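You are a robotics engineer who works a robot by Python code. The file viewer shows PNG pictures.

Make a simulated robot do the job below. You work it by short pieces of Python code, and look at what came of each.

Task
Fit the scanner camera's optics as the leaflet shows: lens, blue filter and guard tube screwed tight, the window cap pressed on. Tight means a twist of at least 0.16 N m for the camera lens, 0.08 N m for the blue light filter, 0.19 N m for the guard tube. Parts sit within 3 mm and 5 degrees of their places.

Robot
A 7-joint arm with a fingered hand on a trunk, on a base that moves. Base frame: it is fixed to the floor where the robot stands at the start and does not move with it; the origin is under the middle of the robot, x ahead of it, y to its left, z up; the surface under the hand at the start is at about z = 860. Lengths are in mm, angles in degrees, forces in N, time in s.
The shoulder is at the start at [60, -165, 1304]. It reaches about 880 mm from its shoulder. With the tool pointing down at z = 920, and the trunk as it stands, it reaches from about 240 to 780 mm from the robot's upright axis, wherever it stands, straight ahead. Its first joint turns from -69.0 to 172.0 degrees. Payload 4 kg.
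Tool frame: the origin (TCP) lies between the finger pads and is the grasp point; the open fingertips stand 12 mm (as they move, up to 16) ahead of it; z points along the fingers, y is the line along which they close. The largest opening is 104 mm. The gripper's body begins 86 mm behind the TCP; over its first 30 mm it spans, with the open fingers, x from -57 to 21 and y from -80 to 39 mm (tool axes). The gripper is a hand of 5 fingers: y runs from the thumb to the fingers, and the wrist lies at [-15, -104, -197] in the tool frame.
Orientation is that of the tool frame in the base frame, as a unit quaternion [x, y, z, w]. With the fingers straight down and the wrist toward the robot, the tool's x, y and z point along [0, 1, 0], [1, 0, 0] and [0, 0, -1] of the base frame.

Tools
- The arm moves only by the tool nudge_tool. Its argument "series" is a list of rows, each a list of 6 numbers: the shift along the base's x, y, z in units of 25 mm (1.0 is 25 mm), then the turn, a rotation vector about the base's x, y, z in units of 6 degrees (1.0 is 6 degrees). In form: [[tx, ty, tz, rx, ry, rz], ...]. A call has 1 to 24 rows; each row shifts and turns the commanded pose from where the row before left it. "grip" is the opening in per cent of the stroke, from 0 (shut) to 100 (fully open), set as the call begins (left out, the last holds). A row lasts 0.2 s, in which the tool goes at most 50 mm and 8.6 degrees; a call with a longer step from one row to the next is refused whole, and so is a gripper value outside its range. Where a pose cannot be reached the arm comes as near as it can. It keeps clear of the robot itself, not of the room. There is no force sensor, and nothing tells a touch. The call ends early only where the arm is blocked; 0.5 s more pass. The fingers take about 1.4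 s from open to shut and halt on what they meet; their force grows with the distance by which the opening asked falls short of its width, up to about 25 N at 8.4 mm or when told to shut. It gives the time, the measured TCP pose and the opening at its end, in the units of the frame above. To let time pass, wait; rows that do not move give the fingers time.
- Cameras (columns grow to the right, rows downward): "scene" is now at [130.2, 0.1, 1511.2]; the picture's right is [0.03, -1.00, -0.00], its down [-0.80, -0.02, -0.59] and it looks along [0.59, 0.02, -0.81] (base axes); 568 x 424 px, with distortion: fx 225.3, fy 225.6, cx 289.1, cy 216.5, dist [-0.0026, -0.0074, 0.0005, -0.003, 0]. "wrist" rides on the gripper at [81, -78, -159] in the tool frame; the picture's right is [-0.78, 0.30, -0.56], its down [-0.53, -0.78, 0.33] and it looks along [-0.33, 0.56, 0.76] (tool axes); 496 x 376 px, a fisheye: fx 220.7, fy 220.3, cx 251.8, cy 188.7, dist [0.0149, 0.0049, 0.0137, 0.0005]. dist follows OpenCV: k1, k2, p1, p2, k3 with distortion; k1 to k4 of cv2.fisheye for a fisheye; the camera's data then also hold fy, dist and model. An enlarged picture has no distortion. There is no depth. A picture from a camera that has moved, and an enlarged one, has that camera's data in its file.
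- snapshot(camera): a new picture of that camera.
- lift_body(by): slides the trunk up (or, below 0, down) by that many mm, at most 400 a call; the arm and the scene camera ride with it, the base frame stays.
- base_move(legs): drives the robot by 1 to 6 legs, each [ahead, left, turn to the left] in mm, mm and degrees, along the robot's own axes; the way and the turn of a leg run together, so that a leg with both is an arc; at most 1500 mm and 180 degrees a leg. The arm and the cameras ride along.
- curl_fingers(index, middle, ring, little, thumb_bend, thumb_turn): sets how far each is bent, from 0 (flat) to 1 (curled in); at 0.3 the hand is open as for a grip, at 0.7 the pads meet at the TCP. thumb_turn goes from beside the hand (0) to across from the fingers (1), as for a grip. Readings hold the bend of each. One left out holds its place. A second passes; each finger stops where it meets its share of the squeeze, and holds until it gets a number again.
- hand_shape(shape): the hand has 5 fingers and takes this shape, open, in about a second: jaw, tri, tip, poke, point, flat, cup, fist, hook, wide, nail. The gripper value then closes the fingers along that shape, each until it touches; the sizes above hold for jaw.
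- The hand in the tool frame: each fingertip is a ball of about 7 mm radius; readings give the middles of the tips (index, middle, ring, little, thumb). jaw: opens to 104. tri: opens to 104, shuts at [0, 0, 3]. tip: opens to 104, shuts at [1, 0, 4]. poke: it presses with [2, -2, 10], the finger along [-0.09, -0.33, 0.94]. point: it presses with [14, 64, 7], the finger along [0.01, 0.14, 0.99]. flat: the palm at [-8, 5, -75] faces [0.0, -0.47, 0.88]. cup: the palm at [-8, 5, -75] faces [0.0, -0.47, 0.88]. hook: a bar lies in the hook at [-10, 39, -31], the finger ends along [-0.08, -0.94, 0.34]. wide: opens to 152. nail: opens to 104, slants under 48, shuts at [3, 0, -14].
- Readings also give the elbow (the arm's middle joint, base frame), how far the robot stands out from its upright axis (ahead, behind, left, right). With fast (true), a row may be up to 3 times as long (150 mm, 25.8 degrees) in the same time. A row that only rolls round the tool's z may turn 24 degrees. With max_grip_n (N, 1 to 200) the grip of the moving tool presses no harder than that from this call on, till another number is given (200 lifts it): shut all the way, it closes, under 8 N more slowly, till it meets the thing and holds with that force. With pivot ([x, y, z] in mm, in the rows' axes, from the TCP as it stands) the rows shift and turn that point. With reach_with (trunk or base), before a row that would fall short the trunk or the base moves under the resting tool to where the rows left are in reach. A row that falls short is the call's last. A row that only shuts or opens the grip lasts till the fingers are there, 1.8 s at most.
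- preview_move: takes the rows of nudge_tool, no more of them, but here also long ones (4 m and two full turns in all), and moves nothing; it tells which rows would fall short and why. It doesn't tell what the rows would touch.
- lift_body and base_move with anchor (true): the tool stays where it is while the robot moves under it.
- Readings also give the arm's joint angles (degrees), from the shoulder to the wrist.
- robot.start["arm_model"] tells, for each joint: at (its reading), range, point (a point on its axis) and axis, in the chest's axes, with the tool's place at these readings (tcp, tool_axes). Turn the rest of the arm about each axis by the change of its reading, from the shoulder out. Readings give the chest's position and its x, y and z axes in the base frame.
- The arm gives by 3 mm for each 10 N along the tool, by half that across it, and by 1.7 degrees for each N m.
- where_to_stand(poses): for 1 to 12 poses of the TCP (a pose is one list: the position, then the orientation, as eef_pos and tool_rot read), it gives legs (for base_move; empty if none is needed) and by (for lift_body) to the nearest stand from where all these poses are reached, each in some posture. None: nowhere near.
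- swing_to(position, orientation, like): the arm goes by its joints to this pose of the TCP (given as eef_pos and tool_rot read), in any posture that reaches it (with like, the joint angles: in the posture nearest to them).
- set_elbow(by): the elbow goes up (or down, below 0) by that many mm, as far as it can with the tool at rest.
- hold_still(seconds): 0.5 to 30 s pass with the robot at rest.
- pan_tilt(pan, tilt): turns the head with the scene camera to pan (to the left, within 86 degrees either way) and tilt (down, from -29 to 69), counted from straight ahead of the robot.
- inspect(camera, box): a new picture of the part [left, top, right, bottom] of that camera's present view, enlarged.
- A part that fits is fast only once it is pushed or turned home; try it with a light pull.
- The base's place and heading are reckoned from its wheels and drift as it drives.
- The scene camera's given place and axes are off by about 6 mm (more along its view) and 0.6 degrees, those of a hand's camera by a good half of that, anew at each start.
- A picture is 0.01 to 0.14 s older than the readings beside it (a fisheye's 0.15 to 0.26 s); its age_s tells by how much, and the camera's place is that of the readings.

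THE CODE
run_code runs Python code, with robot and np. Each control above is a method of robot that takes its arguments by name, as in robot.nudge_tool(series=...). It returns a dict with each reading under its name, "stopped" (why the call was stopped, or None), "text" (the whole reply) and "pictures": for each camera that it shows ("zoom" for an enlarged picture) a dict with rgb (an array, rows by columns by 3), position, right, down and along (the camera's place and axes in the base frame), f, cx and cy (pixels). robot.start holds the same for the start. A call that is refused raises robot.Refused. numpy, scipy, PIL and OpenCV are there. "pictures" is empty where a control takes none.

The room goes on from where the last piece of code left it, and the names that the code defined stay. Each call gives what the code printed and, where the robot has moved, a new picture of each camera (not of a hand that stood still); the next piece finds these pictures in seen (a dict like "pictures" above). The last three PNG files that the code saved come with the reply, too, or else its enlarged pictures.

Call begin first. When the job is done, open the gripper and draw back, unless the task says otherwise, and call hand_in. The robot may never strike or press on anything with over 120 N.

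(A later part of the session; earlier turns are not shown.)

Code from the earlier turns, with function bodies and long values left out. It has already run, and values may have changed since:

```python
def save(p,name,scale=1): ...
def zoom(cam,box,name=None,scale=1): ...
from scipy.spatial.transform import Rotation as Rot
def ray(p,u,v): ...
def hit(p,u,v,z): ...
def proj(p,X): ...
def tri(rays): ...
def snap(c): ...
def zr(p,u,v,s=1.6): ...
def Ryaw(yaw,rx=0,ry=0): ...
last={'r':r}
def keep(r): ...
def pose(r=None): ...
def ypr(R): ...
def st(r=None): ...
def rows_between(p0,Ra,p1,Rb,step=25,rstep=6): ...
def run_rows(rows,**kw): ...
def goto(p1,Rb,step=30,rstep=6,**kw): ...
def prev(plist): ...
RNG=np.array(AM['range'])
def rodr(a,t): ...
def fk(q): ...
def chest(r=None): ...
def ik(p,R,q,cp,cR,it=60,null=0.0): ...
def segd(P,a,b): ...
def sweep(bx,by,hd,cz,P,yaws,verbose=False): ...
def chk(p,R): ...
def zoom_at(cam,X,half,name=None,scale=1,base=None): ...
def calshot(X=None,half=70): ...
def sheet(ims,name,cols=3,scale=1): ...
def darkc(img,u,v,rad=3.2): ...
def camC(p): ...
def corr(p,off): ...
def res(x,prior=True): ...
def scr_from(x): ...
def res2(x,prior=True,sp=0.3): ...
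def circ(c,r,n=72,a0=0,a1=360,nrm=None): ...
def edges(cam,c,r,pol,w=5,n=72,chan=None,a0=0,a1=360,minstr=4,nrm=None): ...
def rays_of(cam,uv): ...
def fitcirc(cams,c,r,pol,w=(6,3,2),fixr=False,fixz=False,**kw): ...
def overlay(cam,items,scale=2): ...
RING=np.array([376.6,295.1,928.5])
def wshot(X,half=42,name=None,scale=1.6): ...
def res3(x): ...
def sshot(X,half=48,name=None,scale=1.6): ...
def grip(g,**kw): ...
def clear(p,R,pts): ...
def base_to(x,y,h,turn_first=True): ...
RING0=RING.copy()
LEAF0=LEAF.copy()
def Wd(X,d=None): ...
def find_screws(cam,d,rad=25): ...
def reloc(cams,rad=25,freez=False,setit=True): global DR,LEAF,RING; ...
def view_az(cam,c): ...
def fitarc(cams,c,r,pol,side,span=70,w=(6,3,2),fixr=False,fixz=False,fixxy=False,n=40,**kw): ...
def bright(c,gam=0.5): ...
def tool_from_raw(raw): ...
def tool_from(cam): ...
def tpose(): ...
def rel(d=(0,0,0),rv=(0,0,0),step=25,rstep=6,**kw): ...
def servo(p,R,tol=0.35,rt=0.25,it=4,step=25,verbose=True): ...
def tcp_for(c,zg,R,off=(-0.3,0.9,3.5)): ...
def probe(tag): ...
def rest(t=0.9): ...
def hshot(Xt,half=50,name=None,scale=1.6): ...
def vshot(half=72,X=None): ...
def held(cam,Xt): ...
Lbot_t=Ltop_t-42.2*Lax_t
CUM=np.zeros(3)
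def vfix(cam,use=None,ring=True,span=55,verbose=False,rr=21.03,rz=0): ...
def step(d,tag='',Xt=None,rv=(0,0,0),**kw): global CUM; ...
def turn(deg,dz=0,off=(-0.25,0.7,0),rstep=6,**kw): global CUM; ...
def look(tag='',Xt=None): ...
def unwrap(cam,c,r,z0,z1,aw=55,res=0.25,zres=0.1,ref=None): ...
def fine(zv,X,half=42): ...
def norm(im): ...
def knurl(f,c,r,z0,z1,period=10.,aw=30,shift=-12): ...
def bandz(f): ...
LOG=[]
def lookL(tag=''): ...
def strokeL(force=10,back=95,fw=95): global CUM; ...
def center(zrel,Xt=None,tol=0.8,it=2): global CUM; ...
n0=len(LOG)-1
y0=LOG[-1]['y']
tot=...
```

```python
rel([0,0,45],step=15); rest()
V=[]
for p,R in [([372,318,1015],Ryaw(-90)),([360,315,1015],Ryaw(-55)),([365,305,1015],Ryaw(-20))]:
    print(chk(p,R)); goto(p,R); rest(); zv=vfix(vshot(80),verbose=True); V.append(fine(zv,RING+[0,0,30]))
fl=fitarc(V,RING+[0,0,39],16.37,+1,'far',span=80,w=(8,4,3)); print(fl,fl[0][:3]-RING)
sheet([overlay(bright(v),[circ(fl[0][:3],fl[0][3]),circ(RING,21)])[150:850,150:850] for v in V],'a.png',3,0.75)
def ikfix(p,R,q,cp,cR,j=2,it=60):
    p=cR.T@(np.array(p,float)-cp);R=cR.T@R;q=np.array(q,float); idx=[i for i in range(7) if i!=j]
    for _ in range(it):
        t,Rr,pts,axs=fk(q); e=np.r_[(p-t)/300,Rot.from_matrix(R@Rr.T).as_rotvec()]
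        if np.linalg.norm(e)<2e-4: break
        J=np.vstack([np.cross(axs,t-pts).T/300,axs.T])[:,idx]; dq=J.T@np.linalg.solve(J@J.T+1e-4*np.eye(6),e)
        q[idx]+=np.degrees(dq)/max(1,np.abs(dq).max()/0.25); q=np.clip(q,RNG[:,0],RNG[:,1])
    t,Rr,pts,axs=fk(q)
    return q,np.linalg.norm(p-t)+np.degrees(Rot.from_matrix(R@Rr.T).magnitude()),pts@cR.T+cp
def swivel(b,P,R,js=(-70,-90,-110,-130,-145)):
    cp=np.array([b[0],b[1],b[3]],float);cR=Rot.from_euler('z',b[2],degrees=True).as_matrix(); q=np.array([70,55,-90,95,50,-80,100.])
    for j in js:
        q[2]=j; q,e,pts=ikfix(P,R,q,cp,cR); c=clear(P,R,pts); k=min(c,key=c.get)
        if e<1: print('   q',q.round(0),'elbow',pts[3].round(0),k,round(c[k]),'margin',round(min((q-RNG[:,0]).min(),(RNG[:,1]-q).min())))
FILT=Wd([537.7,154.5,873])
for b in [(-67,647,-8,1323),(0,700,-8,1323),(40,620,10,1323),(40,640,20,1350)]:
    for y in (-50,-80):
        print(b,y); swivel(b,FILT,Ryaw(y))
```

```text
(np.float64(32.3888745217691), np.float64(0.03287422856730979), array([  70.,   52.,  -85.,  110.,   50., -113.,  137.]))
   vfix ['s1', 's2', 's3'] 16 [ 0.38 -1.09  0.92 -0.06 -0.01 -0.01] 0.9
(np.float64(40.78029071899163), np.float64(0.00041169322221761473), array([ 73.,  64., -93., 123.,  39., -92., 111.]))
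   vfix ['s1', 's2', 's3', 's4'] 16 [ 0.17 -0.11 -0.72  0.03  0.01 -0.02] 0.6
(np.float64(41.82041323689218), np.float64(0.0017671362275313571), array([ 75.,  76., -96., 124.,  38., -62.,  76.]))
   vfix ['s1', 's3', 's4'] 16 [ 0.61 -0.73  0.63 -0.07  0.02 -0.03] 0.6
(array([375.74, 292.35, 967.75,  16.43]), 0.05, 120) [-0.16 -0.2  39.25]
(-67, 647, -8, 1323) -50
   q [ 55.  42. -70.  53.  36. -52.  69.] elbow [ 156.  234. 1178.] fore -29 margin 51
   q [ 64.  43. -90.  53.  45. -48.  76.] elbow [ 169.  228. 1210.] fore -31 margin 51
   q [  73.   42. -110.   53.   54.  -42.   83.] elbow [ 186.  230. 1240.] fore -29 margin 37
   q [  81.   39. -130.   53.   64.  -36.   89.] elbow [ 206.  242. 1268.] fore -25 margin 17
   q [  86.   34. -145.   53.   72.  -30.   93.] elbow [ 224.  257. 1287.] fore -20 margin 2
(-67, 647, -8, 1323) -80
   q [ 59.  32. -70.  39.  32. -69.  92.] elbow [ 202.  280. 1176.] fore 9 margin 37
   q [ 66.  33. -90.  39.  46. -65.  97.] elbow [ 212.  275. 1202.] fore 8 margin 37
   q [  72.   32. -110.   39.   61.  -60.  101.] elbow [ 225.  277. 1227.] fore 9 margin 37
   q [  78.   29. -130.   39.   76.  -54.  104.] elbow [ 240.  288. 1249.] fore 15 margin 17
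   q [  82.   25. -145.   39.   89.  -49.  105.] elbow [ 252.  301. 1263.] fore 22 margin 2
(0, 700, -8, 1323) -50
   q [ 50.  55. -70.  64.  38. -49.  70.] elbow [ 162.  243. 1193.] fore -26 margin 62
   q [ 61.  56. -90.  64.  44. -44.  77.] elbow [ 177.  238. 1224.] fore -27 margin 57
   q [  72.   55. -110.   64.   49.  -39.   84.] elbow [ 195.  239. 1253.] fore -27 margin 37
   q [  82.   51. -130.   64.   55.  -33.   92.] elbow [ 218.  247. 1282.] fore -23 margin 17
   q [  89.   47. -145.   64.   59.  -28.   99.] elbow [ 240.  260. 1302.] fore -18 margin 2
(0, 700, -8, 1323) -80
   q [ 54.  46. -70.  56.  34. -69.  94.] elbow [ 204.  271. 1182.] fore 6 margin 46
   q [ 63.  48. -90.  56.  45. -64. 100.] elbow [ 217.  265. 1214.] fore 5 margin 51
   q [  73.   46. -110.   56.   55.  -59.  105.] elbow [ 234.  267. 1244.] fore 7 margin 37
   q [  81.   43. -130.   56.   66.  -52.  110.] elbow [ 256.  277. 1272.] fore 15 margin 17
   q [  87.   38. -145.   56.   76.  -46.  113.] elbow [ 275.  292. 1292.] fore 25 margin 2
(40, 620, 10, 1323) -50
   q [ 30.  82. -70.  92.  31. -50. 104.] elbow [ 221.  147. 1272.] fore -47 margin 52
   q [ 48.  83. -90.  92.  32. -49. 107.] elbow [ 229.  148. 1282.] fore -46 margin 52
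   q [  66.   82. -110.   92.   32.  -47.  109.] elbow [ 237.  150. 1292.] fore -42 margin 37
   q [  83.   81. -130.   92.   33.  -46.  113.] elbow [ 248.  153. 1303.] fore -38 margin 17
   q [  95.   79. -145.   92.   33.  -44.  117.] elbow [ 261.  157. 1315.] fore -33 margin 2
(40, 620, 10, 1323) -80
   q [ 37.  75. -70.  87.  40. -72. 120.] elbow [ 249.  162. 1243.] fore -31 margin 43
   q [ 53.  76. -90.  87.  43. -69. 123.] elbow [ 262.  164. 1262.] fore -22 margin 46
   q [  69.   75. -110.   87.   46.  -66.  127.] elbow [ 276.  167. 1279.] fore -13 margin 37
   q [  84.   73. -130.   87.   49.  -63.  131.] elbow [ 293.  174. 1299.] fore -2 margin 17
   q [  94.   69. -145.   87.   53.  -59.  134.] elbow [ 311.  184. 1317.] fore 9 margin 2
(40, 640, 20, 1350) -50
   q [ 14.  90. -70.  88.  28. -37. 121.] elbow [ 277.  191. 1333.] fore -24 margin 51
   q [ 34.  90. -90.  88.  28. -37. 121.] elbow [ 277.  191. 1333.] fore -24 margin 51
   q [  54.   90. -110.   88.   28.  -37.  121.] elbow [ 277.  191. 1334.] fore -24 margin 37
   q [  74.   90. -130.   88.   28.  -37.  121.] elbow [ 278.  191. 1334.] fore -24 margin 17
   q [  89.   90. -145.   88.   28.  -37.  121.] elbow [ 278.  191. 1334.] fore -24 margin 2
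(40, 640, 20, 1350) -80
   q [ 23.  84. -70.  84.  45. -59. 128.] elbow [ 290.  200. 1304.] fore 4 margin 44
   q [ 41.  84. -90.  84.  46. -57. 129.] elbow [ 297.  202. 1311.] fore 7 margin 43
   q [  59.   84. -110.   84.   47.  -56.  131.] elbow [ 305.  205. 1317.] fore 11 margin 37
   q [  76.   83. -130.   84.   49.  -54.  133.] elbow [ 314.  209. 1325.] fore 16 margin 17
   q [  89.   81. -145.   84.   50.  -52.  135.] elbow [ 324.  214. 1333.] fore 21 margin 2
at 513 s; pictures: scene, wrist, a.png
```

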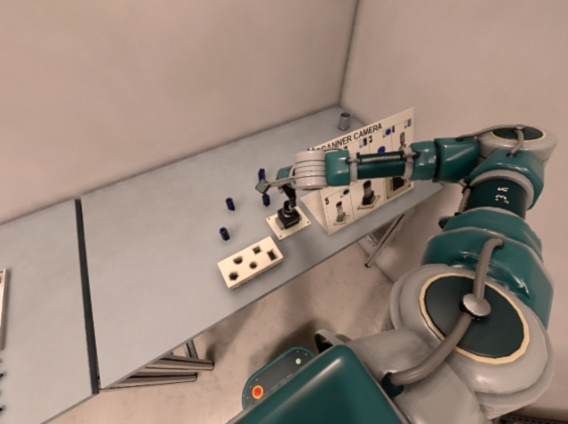

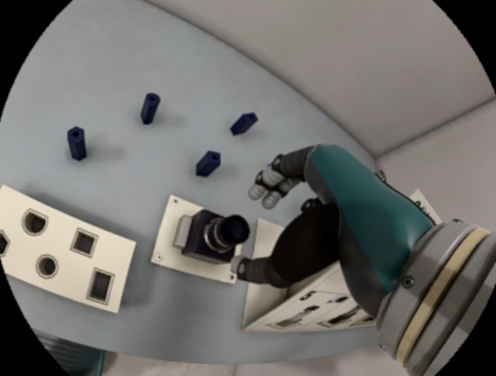

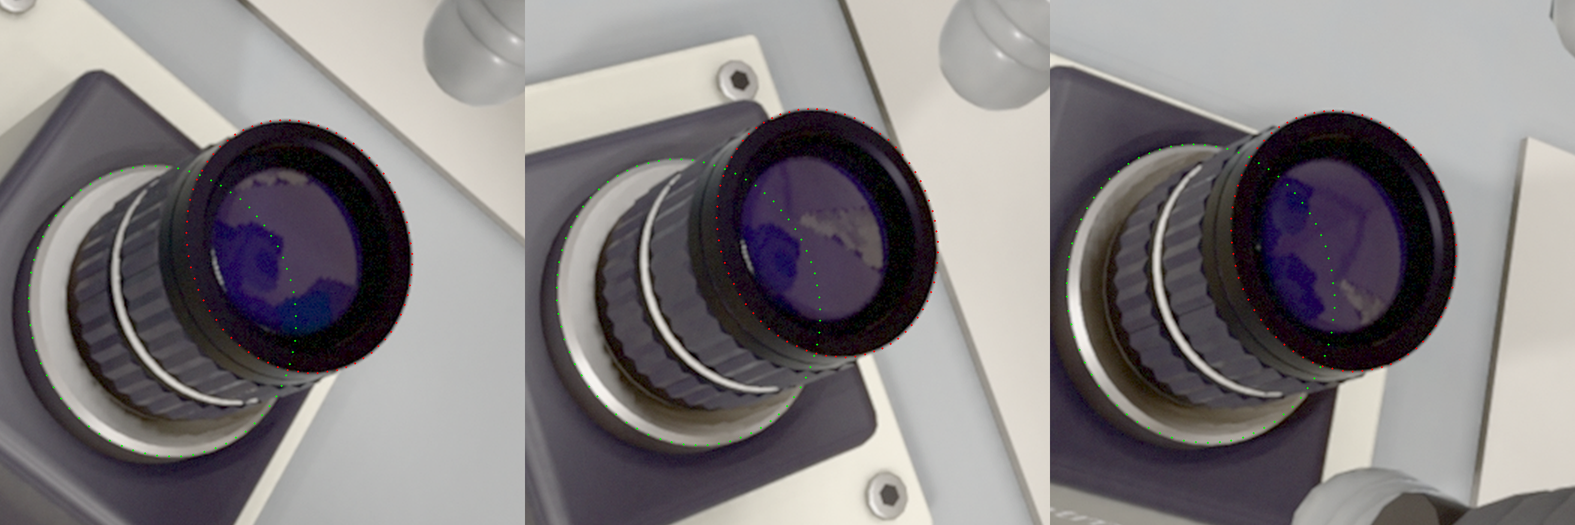

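```python
LTOP=39.3
def swivel(b,P,R,js=(70,90,110,130,150),show=True):
    cp=np.array([b[0],b[1],b[3]],float);cR=Rot.from_euler('z',b[2],degrees=True).as_matrix(); q=np.array([70,55,-90,95,50,-80,100.]); out=[]
    for j in js:
        q[0]=j; q,e,pts=ikfix(P,R,q,cp,cR,j=0); c=clear(P,R,pts); k=min(c,key=c.get); m=min((q-RNG[:,0]).min(),(RNG[:,1]-q).min())
        if e<1:
            out.append((c[k],m,q.copy(),pts[3],k))
            if show: print('   q',q.round(0),'elbow',pts[3].round(0),k,round(c[k]),'margin',round(m))
    return out
res_=[]
for bx,by in [(20,350),(30,450),(45,550),(55,620),(30,700)]:
  for hd in (-25,-10,10,30):
    for cz in (1250,1330,1400):
      for y in (-80,-100,-120):
        for c,m,q,el,k in swivel((bx,by,hd,cz),FILT,Ryaw(y),js=(70,85,100,115,130,145),show=False):
            if m>10: res_.append((round(c),round(m),(bx,by,hd,cz),y,q.round(0),el.round(0),k))
res_.sort(key=lambda t:-t[0])
for t in res_[:25]: print(t)
print([t for t in res_ if t[3]==-80][:5])
```

```text
(89, 11, (45, 550, 30, 1400), -120, array([  70.,   73., -134.,   74.,   84.,  -61.,  161.]), array([ 424.,  209., 1350.]), 'fore')
(78, 17, (30, 700, 30, 1330), -120, array([  70.,   84., -130.,   59.,   88.,  -61.,  134.]), array([ 365.,  316., 1302.]), 'fore')
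(68, 12, (45, 550, 30, 1400), -100, array([  70.,   77., -135.,   82.,   65.,  -58.,  158.]), array([ 410.,  194., 1357.]), 'fore')
(65, 19, (55, 620, 10, 1400), -120, array([  70.,   55., -128.,   61.,   81.,  -66.,  149.]), array([ 374.,  236., 1319.]), 'fore')
(63, 11, (30, 700, 10, 1400), -100, array([  70.,   56., -136.,   51.,   80.,  -50.,  128.]), array([ 344.,  312., 1318.]), 'fore')
(60, 12, (45, 550, 30, 1330), -120, array([  85.,   85., -135.,   85.,   76.,  -74.,  159.]), array([ 383.,  167., 1313.]), 'fore')
(59, 15, (45, 550, 10, 1400), -120, array([  70.,   52., -124.,   66.,   78.,  -72.,  157.]), array([ 378.,  183., 1314.]), 'fore')
(59, 22, (55, 620, 30, 1330), -120, array([  70.,   89., -122.,   79.,   75.,  -69.,  150.]), array([ 369.,  221., 1314.]), 'fore')
(57, 20, (30, 700, 30, 1330), -100, array([  70.,   91., -127.,   69.,   71.,  -53.,  129.]), array([ 337.,  296., 1315.]), 'fore')
(56, 13, (45, 550, 30, 1330), -120, array([  70.,   86., -118.,   85.,   74.,  -76.,  159.]), array([ 377.,  164., 1307.]), 'fore')
(52, 23, (30, 700, -25, 1250), -120, array([ 70.,  13., -71.,  25.,  34., -90., 110.]), array([ 277.,  343., 1142.]), 'fore')
(50, 14, (45, 550, 10, 1330), -120, array([  85.,   57., -133.,   78.,   80.,  -77.,  158.]), array([ 371.,  161., 1300.]), 'fore')
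(49, 12, (55, 620, 10, 1330), -120, array([  85.,   62., -135.,   73.,   79.,  -73.,  150.]), array([ 358.,  209., 1302.]), 'fore')
(46, 11, (30, 450, 30, 1330), -100, array([  70.,   80., -116.,   97.,   62.,  -80.,  161.]), array([ 389.,   86., 1296.]), 'fore')
(46, 22, (55, 620, -10, 1400), -120, array([  70.,   28., -125.,   45.,   80.,  -72.,  140.]), array([ 338.,  255., 1285.]), 'fore')
(46, 32, (30, 700, -10, 1330), -120, array([  70.,   32., -108.,   34.,   70.,  -78.,  123.]), array([ 303.,  318., 1224.]), 'fore')
(46, 33, (30, 700, 10, 1330), -120, array([  70.,   62., -114.,   53.,   76.,  -73.,  132.]), array([ 323.,  288., 1264.]), 'fore')
(45, 11, (30, 450, -10, 1330), -120, array([  85.,   16., -136.,   64.,   93.,  -80.,  160.]), array([ 367.,  141., 1288.]), 'fore')
(45, 20, (55, 620, 10, 1400), -100, array([  70.,   61., -127.,   71.,   63.,  -61.,  144.]), array([ 354.,  214., 1328.]), 'fore')
(44, 12, (30, 450, 10, 1330), -100, array([  85.,   50., -131.,   89.,   70.,  -79.,  160.]), array([ 384.,   93., 1298.]), 'fore')
(44, 14, (30, 450, 10, 1400), -100, array([  70.,   46., -121.,   78.,   64.,  -76.,  158.]), array([ 381.,  109., 1307.]), 'fore')
(42, 12, (30, 450, 30, 1400), -80, array([  70.,   72., -131.,   93.,   50.,  -64.,  160.]), array([ 415.,  117., 1347.]), 'fore')
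(42, 11, (45, 550, 30, 1400), -80, array([  70.,   80., -136.,   89.,   46.,  -53.,  155.]), array([ 395.,  180., 1363.]), 'fore')
(41, 24, (55, 620, 30, 1330), -100, array([  70.,   94., -123.,   87.,   60.,  -63.,  144.]), array([ 348.,  208., 1323.]), 'fore')
(40, 21, (45, 550, 10, 1400), -100, array([  70.,   56., -124.,   76.,   62.,  -68.,  151.]), array([ 363.,  164., 1321.]), 'fore')
[(42, 12, (30, 450, 30, 1400), -80, array([  70.,   72., -131.,   93.,   50.,  -64.,  160.]), array([ 415.,  117., 1347.]), 'fore'), (42, 11, (45, 550, 30, 1400), -80, array([  70.,   80., -136.,   89.,   46.,  -53.,  155.]), array([ 395.,  180., 1363.]), 'fore'), (38, 13, (20, 350, 30, 1330), -80, array([  70.,   70., -114.,  104.,   53.,  -85.,  159.]), array([ 413.,   25., 1278.]), 'fore'), (36, 14, (20, 350, 10, 1330), -80, array([  85.,   40., -131.,   94.,   63.,  -80.,  158.]), array([ 406.,   44., 1294.]), 'fore'), (35, 14, (30, 700, 10, 1400), -80, array([  70.,   62., -133.,   60.,   60.,  -41.,  125.]), array([ 319.,  286., 1330.]), 'fore')]
at 513 s; pictures: none, as the robot has not moved
```

```python
goto([385,330,1080],Ryaw(-30)); p,R=[500,330,1170],Ryaw(-70); print(chk(p,R)); goto(p,R); st()
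keep(robot.lift_body(by=60))
base_to(45,610,28); keep(robot.pan_tilt(pan=-62,tilt=55)); rest(); st()
z=sshot([376,295,890],name='b.png'); reloc([z],rad=45); FILT=Wd([537.7,154.5,873]); print(RING,FILT)
b=tuple(last['r']['robot x, y, heading'])+(last['r']['chest position'][2],)
swivel(b,FILT,Ryaw(-112),js=(50,60,70,80));
for p,R in [([600,400,1180],Ryaw(-80)),([540,220,1080],Ryaw(-112)),(FILT,Ryaw(-112))]: print(chk(p,R))
```

```text
(np.float64(66.14794034745084), np.float64(0.0035533735600120154), array([  89.,   41.,  -82.,   92.,   53., -109.,  104.]))
t 516.3 pos [ 497.5  331.3 1170.5] yaw,leanx,leany [-70.19  -0.45  -0.08] w 51.9 stopped None J [89.8, 41.7, -82.9, 93.0, 54.3, -109.8, 104.7] elbow [203.2, 225.1, 1332.7]
[43.5, 614.5, 30.2] None
t 523.4 pos [ 681.5  718.2 1229.4] yaw,leanx,leany [-31.85  -0.09  -0.31] w 51.9 stopped None J [91.0, 41.7, -83.7, 92.9, 55.1, -109.7, 104.8] elbow [513.6, 451.5, 1389.9]
reloc [-8.95  4.97 -3.95 -0.  ] [('s2', [0.0, 0.6]), ('s3', [-10.3, 0.2]), ('s4', [34.6, -8.3])]
[367.65 300.07 928.5 ] [518.68 148.7  873.  ]
   q [  50.   84. -111.   76.   72.  -59.  151.] elbow [ 377.  231. 1343.] fore 69 margin 21
   q [  60.   83. -123.   76.   73.  -58.  152.] elbow [ 382.  234. 1346.] fore 71 margin 20
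   q [  70.   82. -135.   76.   75.  -56.  152.] elbow [ 388.  239. 1350.] fore 75 margin 12
(np.float64(189.86526046162288), np.float64(3.4608575209665675), array([ 103.,   85., -105.,  115.,   65., -115.,  135.]))
(np.float64(106.99961125741444), np.float64(0.04599210809140834), array([  78.,  103.,  -99.,  104.,   66., -100.,  146.]))
(np.float64(67.35701441007465), np.float64(0.0004244887032685261), array([  46.,   85., -106.,   77.,   71.,  -60.,  152.]))
at 523 s; pictures: scene, wrist, b.png
```

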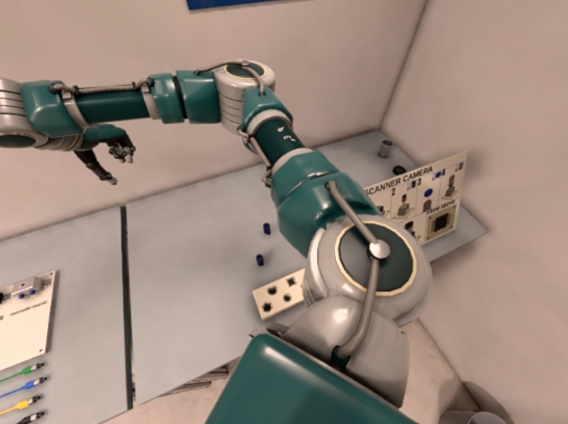

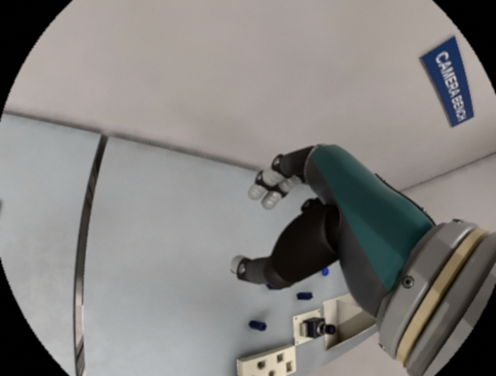

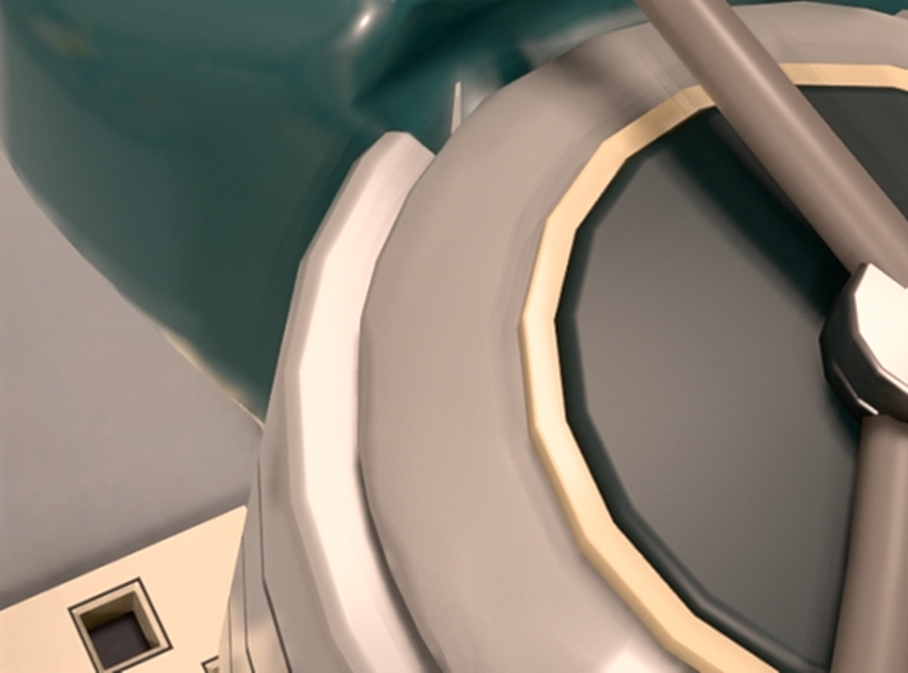

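```python
DR=np.array([-0.7,-2.55,-0.24,0.]); LEAF=Wd(LEAF0); RING=Wd(RING0)
for p,R in [([600,400,1170],Ryaw(-55)),([480,330,1120],Ryaw(-60))]:
    c=chk(p,R); print(c)
    if c[0]>50 and c[1]<1: goto(p,R); st()
rest(); z=wshot(RING-[0,0,40],70,name='a.png')
print(reloc([z],rad=30,setit=False))
```

```text
(np.float64(180.33176180476386), np.float64(0.007934506712093732), array([  82.,   93.,  -85.,  123.,   55., -103.,  113.]))
t 526.4 pos [ 597.9  399.8 1168. ] yaw,leanx,leany [-55.2   -0.21   0.29] w 51.9 stopped None J [83.7, 92.2, -87.1, 123.5, 54.9, -103.1, 113.4] elbow [350.4, 210.0, 1386.3]
(np.float64(96.58780924605176), np.float64(0.0012555856615604603), array([ 77., 114., -97., 141.,  47., -94., 122.]))
t 528.0 pos [ 480.9  330.2 1119.3] yaw,leanx,leany [-59.51   0.17  -0.19] w 51.9 stopped None J [82.4, 114.4, -100.7, 141.2, 45.3, -95.1, 120.1] elbow [228.8, 165.4, 1395.6]
reloc [6.59 8.38 1.36 0.  ] [('s1', [0.1, 0.1]), ('s2', [-0.1, -0.7]), ('s3', [0.8, -0.2]), ('s4', [-36.7, 9.3])]
[6.59 8.38 1.36 0.  ]
at 529 s; pictures: scene, wrist, a.png
```

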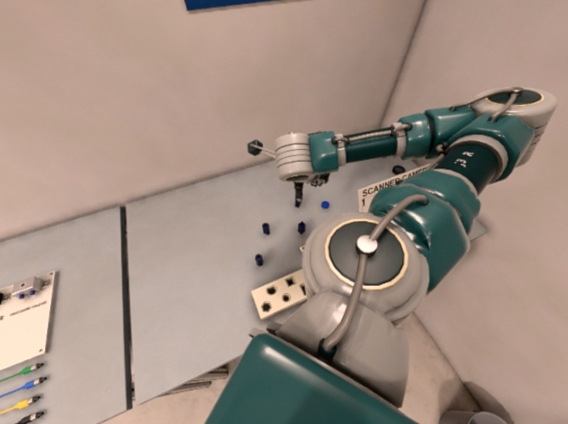

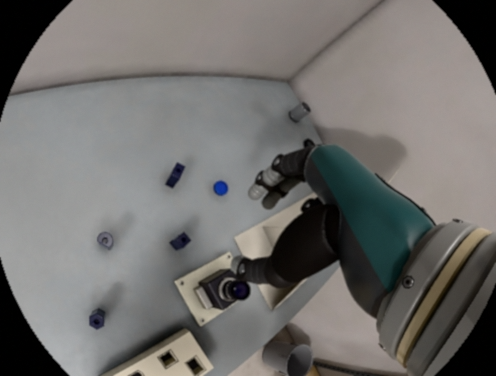

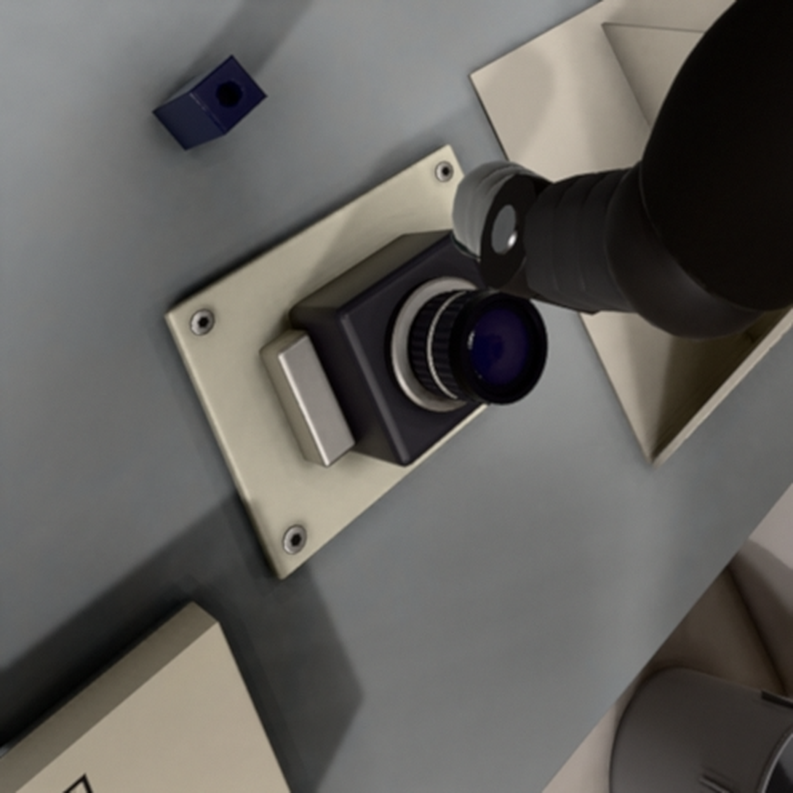

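```python
reloc([z],rad=30); FILT=Wd([537.7,154.5,873]); print(FILT)
def nowclear():
    cp,cR=chest(); t,Rr,pts,_=fk(last['r']['joint angles']); p,R=pose(); c=clear(p,R,pts@cR.T+cp); k=min(c,key=c.get); return k,round(c[k])
def safe(p,R,need=30,**kw):
    c=chk(p,R)
    if c[0]<need or c[1]>1: print('REFUSED',c); raise RuntimeError('clearance')
    r=goto(p,R,**kw); st(); print('   clear',nowclear())
    if r['stopped']: raise RuntimeError('stopped')
safe([540,260,1090],Ryaw(-90))
safe([530,200,1000],Ryaw(-100)); rest(); FV=[wshot(FILT,42)]
safe([525,175,950],Ryaw(-112)); rest(); FV.append(wshot(FILT,42))
sheet([bright(v,.7)['rgb'] for v in FV],'a.png',2,1.5)
```

```text
reloc [6.59 8.38 1.36 0.  ] [('s1', [0.1, 0.1]), ('s2', [-0.1, -0.7]), ('s3', [0.8, -0.2]), ('s4', [-36.7, 9.3])]
[547.58 166.74 873.  ]
t 530.4 pos [ 541.6  259.  1091.4] yaw,leanx,leany [-90.57  -0.34   0.12] w 51.9 stopped None J [83.4, 105.0, -101.2, 116.3, 57.0, -99.7, 134.4] elbow [285.2, 175.3, 1383.4]
   clear ('fing', 95)
t 531.8 pos [530.  201.5 998.1] yaw,leanx,leany [-100.1     0.1    -0.12] w 51.9 stopped None J [76.0, 100.9, -112.7, 103.1, 57.2, -82.4, 144.2] elbow [305.7, 186.0, 1390.0]
   clear ('wrist', 78)
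t 533.7 pos [524.9 174.3 951. ] yaw,leanx,leany [-111.9    -0.11    0.02] w 51.9 stopped None J [72.6, 94.7, -118.1, 91.6, 65.8, -75.5, 151.4] elbow [334.7, 198.0, 1379.7]
   clear ('fore', 78)
at 535 s; pictures: scene, wrist, a.png
```

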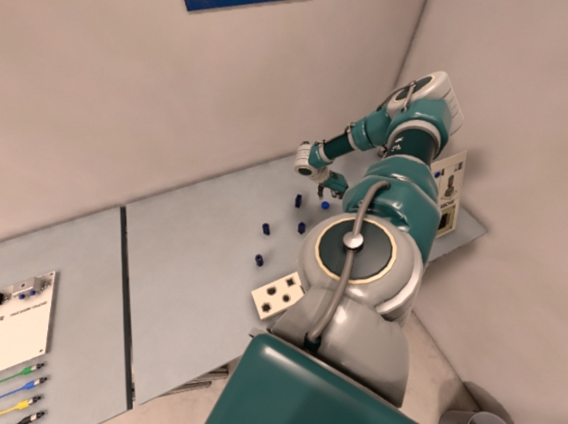

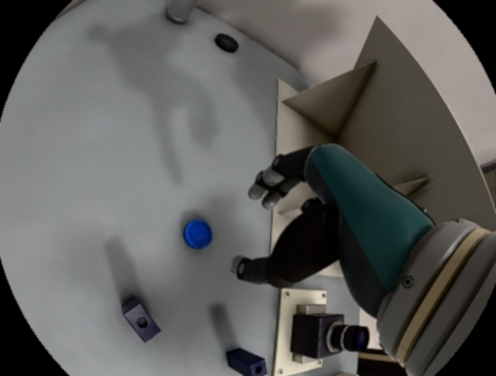

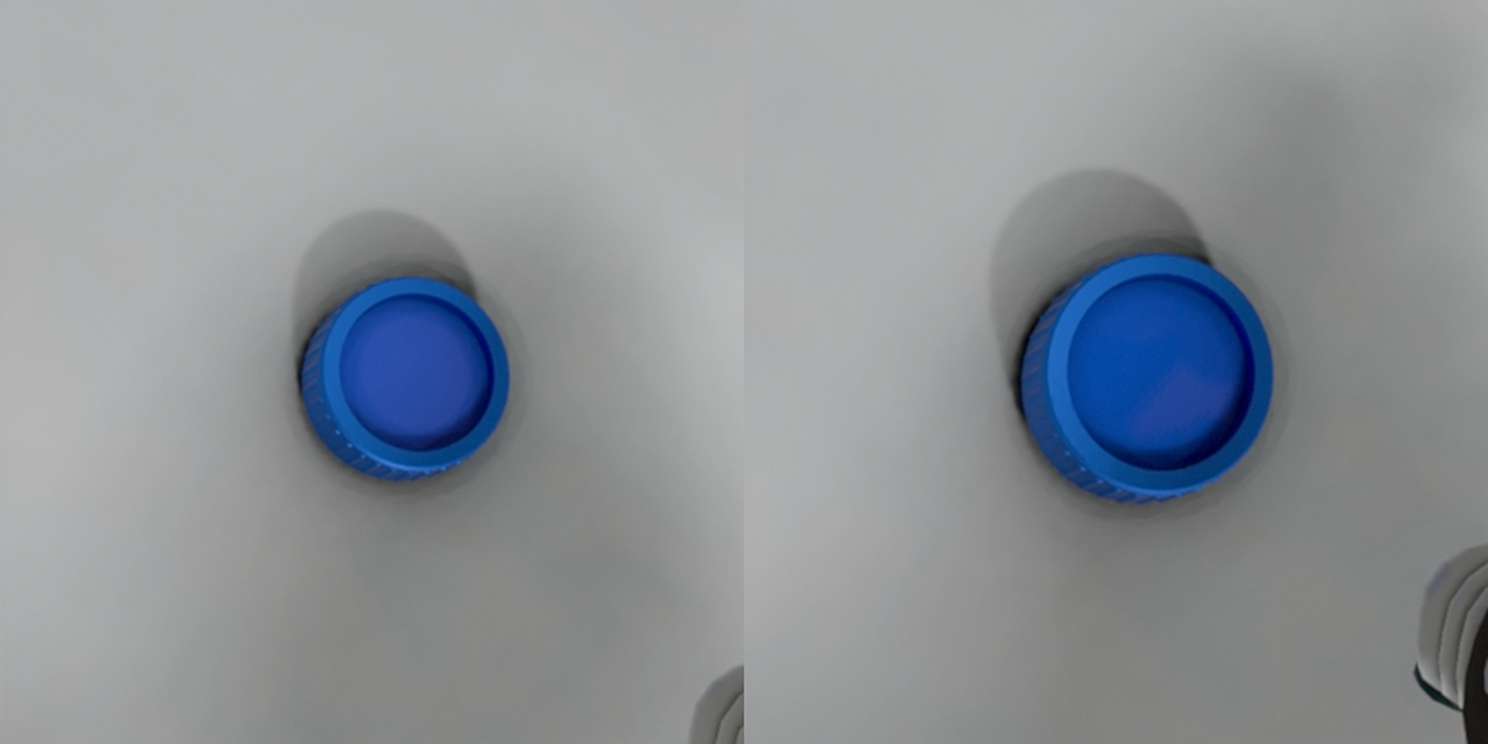

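```python
safe([560,150,950],Ryaw(-112)); rest(); FV.append(wshot(FILT,42))
safe([547,167,915],Ryaw(-112),step=15); rest(); FV.append(wshot(FILT,42))
BL_=[-1,0,1]
ff=fitarc(FV,FILT,17,-1,'far',span=75,w=(14,6,3),chan=BL_); print(ff)
for v in FV: print(fitarc([v],ff[0][:3],ff[0][3],-1,'far',span=80,w=(6,3),chan=BL_,fixz=True), fitarc([v],ff[0][:3]-[0,0,7],ff[0][3],-1,'near',span=50,w=(10,5,3),chan=BL_,fixr=True))
x=ff[0]
sheet([overlay(bright(v,.7),[circ(x[:3],x[3]),circ(x[:3]-[0,0,7],x[3],36)])[250:750,250:750] for v in FV],'a.png',2,1.3)
```

```text
t 535.6 pos [559.  148.7 950.1] yaw,leanx,leany [-111.9     0.2    -0.16] w 51.9 stopped None J [72.0, 91.1, -117.3, 81.3, 69.1, -73.0, 144.6] elbow [355.7, 209.5, 1369.8]
   clear ('fore', 93)
t 537.5 pos [546.8 168.9 915.9] yaw,leanx,leany [-112.01   -0.16    0.38] w 51.9 stopped None J [68.0, 87.1, -119.5, 81.3, 70.7, -68.5, 149.9] elbow [372.7, 220.8, 1362.8]
   clear ('fore', 79)
(array([543.99, 168.12, 872.67,  16.7 ]), 0.25, 135)
(array([543.78, 167.81, 872.67,  16.61]), 0.02, 40) (array([543.69, 167.59, 863.52,  16.7 ]), 0.01, 40)
(array([544.36, 169.08, 872.67,  16.68]), 0.0, 40) (array([544.33, 168.91, 863.72,  16.7 ]), 0.01, 40)
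(array([543.49, 167.24, 872.67,  16.79]), 0.01, 19) (array([541.86, 166.85, 860.5 ,  16.7 ]), 0.0, 40)
(array([543.94, 168.49, 872.67,  16.74]), 0.0, 40) (array([542.7 , 167.97, 861.57,  16.7 ]), 0.01, 40)
at 538 s; pictures: scene, wrist, a.png
```

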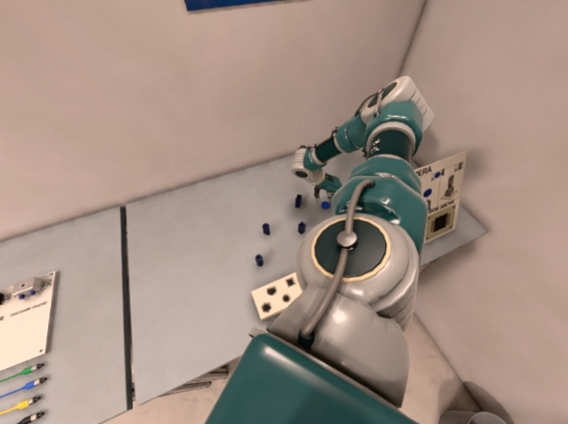

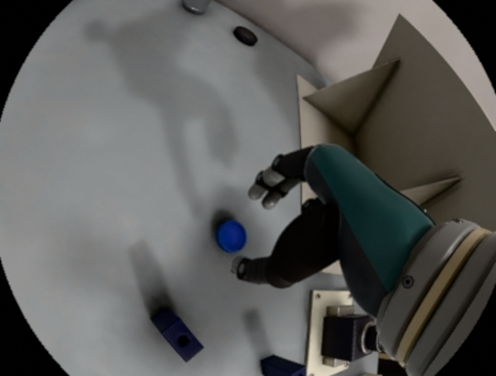

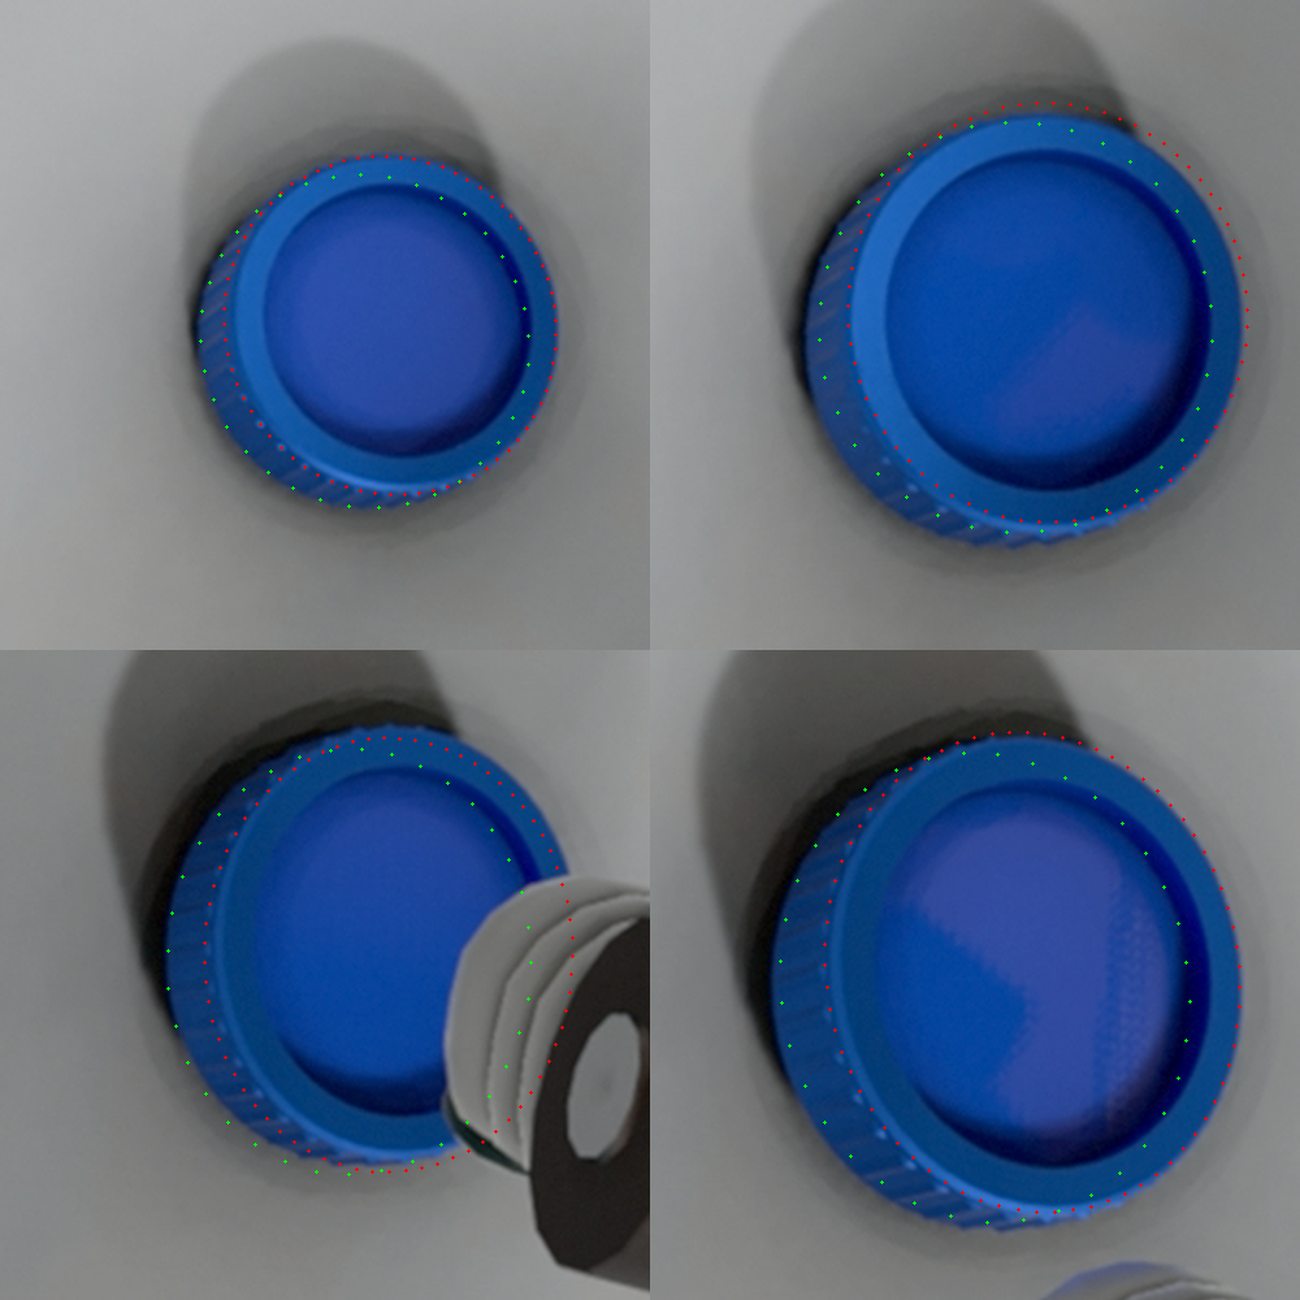

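```python
FILT=np.array([544.0,168.2,872.7]); RF=16.7
def rel_part(X,r,pol,chan=None,span=80,w=(12,5,3),half=42,ret=False):
    """position of a part's top centre in the tool frame, from its far rim"""
    v=wshot(X,half); f=fitarc([v],X,r,pol,'far',span=span,w=w,chan=chan,fixr=True,n=60); p,R=tool_from(v)
    t=R.T@(f[0][:3]-p); print('   part in tool',t,'fit',f[0][:3],f[1:],'tool',p,ypr(R))
    return t,R,v,f[0][:3]
Rg=Ryaw(-112); want=np.array([-0.3,0.9,0.0])
grip(48); rest()
t,R,v,c=rel_part(FILT,RF,-1,BL_)
rel(R@(t-want-[0,0,12]),step=10); rest(); t,R,v,c=rel_part(FILT,RF,-1,BL_)
rel(R@(t-want-[0,0,3]),step=5); rest(); t,R,v,c=rel_part(FILT,RF,-1,BL_); print(last['r']['fingertips'],nowclear())
save(overlay(bright(v,.7),[circ(c,RF)]),'a.png')
```

```text
part in tool [-4.02  1.49 42.53] fit [544.24 168.69 873.37] (0.0, 60) tool [548.61 168.3  915.89] [-111.94   -0.12    0.37]
   part in tool [ 1.05  2.13 11.83] fit [544.72 168.01 873.37] (0.0, 60) tool [544.58 170.32 885.22] [-111.93   -0.17    0.31]
   part in tool [-0.96  0.74  2.41] fit [543.77 168.71 873.34] (0.0, 60) tool [544.94 169.03 875.75] [-111.87   -0.16    0.39]
[[8.9, 32.0, 4.5], [-8.6, 32.3, 3.6], [-24.6, -5.9, -54.9], [-38.1, -8.2, -61.4], [0.1, -32.5, 3.1]] ('fore', 69)
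at 544 s; pictures: scene, wrist, a.png
```

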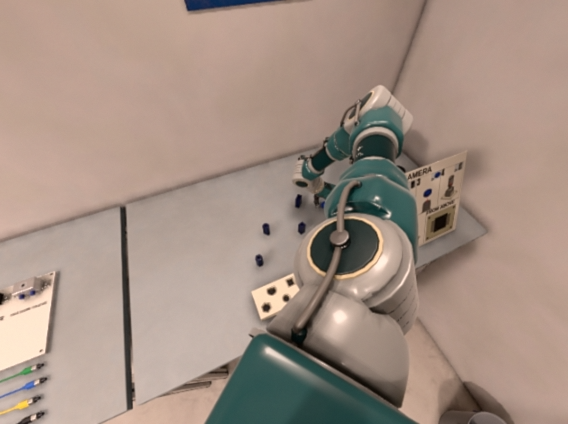

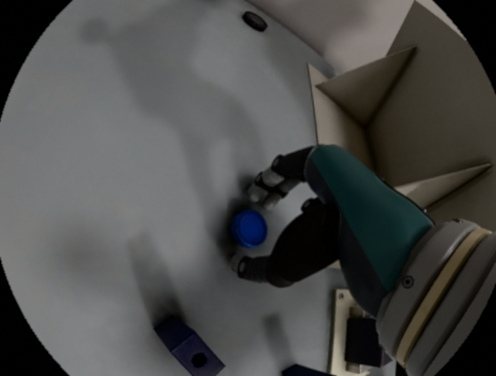

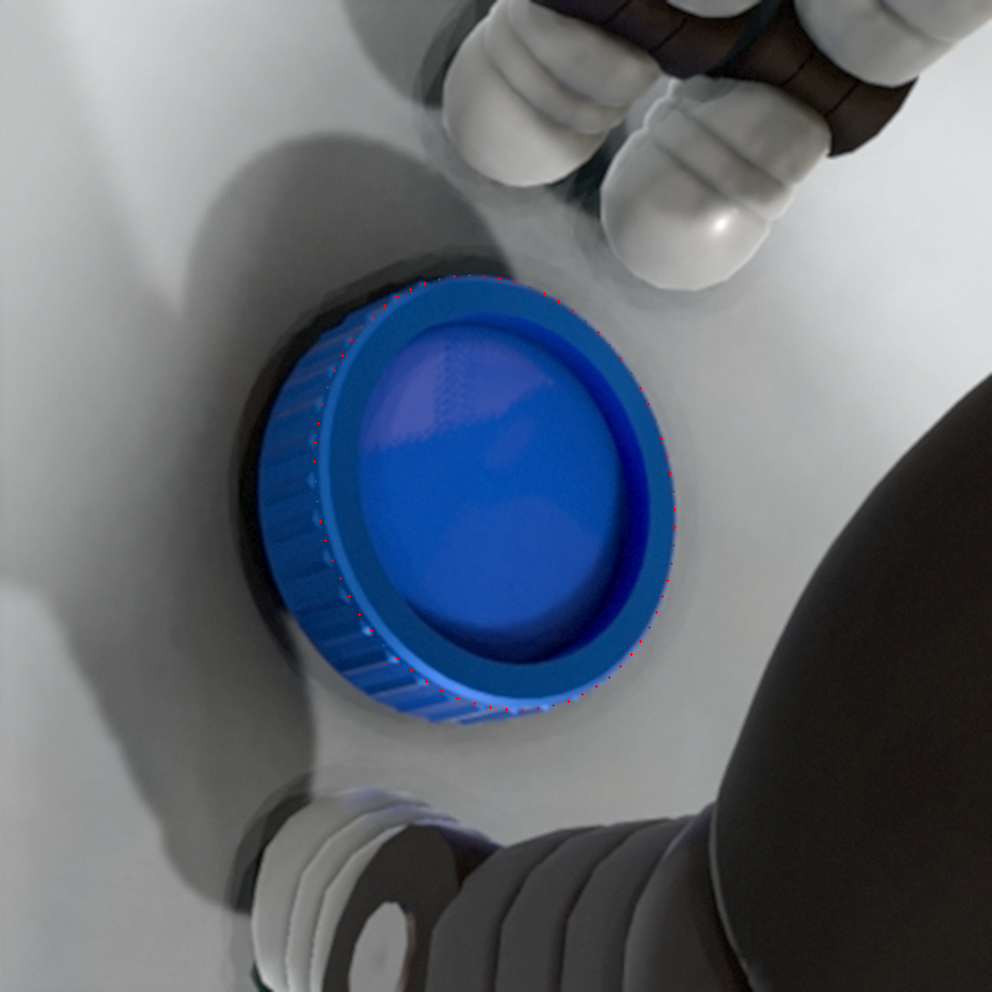

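```python
for k in range(3):
    d=R@np.r_[(t-want)[:2]*0.6,0]+[0,0,-1.5]; rel(d); rest(); t0_=t[2]; t,R,v,c=rel_part(FILT,RF,-1,BL_); print(np.array(last['r']['fingertips'])[[0,1,4]].tolist())
    if t[2]<-1.2: break
save(overlay(bright(v,.7),[circ(c,RF)]),'a.png')
```

```text
part in tool [-0.7   0.77  0.45] fit [544.65 167.94 873.41] (0.0, 60) tool [545.6  168.39 873.86] [-111.99   -0.15    0.34]
[[8.9, 32.0, 4.5], [-8.6, 32.3, 3.6], [0.1, -32.5, 3.1]]
   part in tool [-0.89  0.33 -0.62] fit [542.96 167.   873.15] (0.0, 60) tool [543.9  166.98 872.53] [-111.95   -0.19    0.36]
[[8.9, 32.0, 4.5], [-8.6, 32.3, 3.6], [0.1, -32.5, 3.1]]
   part in tool [-0.68  0.69 -1.02] fit [544.22 168.03 872.88] (0.01, 60) tool [545.11 168.43 871.86] [-111.89   -0.24    0.3 ]
[[8.9, 32.0, 4.5], [-8.6, 32.3, 3.6], [0.1, -32.5, 3.1]]
at 549 s; pictures: scene, wrist, a.png
```

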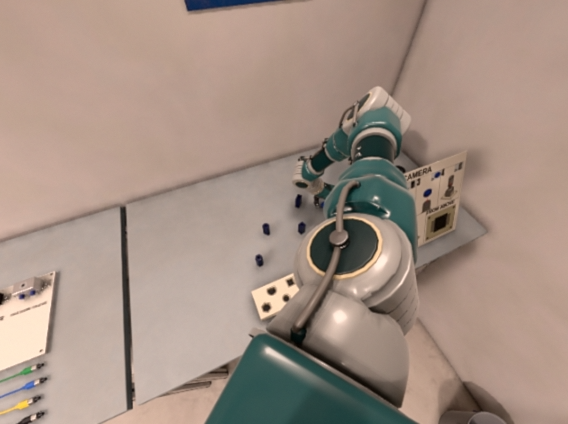

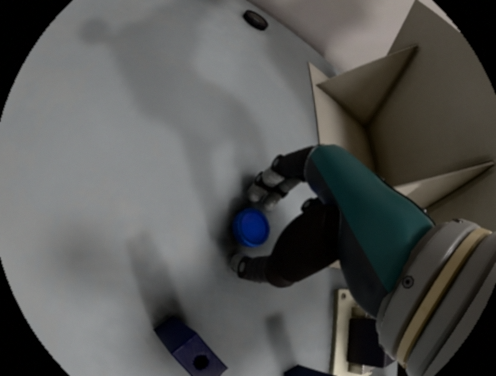

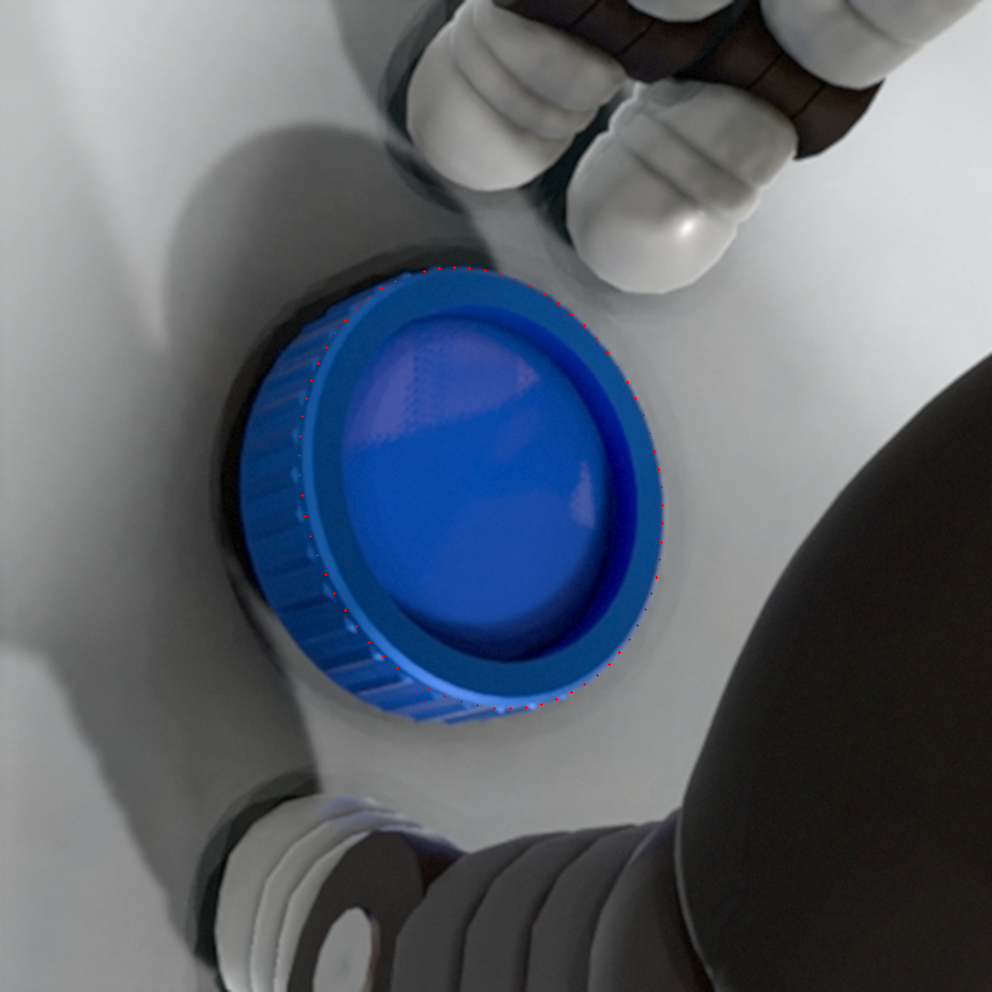

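```python
rel([0,0,1.3]); rest(); t,R,v,c=rel_part(FILT,RF,-1,BL_)
grip(38); r=grip(0,max_grip_n=5); print(r['gripper_width'],r['fingertips']); r=grip(0,max_grip_n=12); rest(); print(r['gripper_width'],r['fingertips'])
t,R,v0,c=rel_part(FILT,RF,-1,BL_,w=(6,3))
rel([0,0,12],step=4); rel([0,0,25],step=10); rest(); p,R=tpose()
t1,R,v1,c1=rel_part(p+R@t,RF,-1,BL_,w=(8,4,3)); print(last['r']['fingertips'])
sheet([overlay(bright(v0,.7),[circ(c,RF)]),overlay(bright(v1,.7),[circ(c1,RF)])],'a.png',2,0.8)
```

```text
part in tool [-0.23  1.08 -0.01] fit [542.77 167.69 873.88] (0.04, 60) tool [543.39 168.61 873.87] [-111.98   -0.19    0.42]
27.3 [[9.2, 19.8, 4.6], [-8.8, 21.7, 4.0], [-24.8, -6.9, -56.8], [-35.9, -8.2, -63.2], [0.0, -21.7, 3.3]]
26.3 [[8.7, 18.8, 4.1], [-7.6, 20.3, 2.6], [-25.0, -7.3, -63.4], [-35.6, -6.9, -67.6], [-1.9, -22.4, 2.6]]
   part in tool [-18.19  19.98  31.59] fit [519.09 157.15 842.37] (0.12, 27) tool [543.53 168.65 873.96] [-111.97   -0.18    0.41]
   part in tool [-4.23  2.78  4.18] fit [538.99 167.91 905.59] (0.03, 60) tool [543.97 168.88 909.76] [-112.04   -0.14    0.33]
[[8.7, 18.8, 4.1], [-7.9, 18.7, 2.8], [-25.5, -4.7, -65.2], [-37.3, -6.2, -69.8], [-0.7, -21.5, 2.8]]
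at 557 s; pictures: scene, wrist, a.png
```

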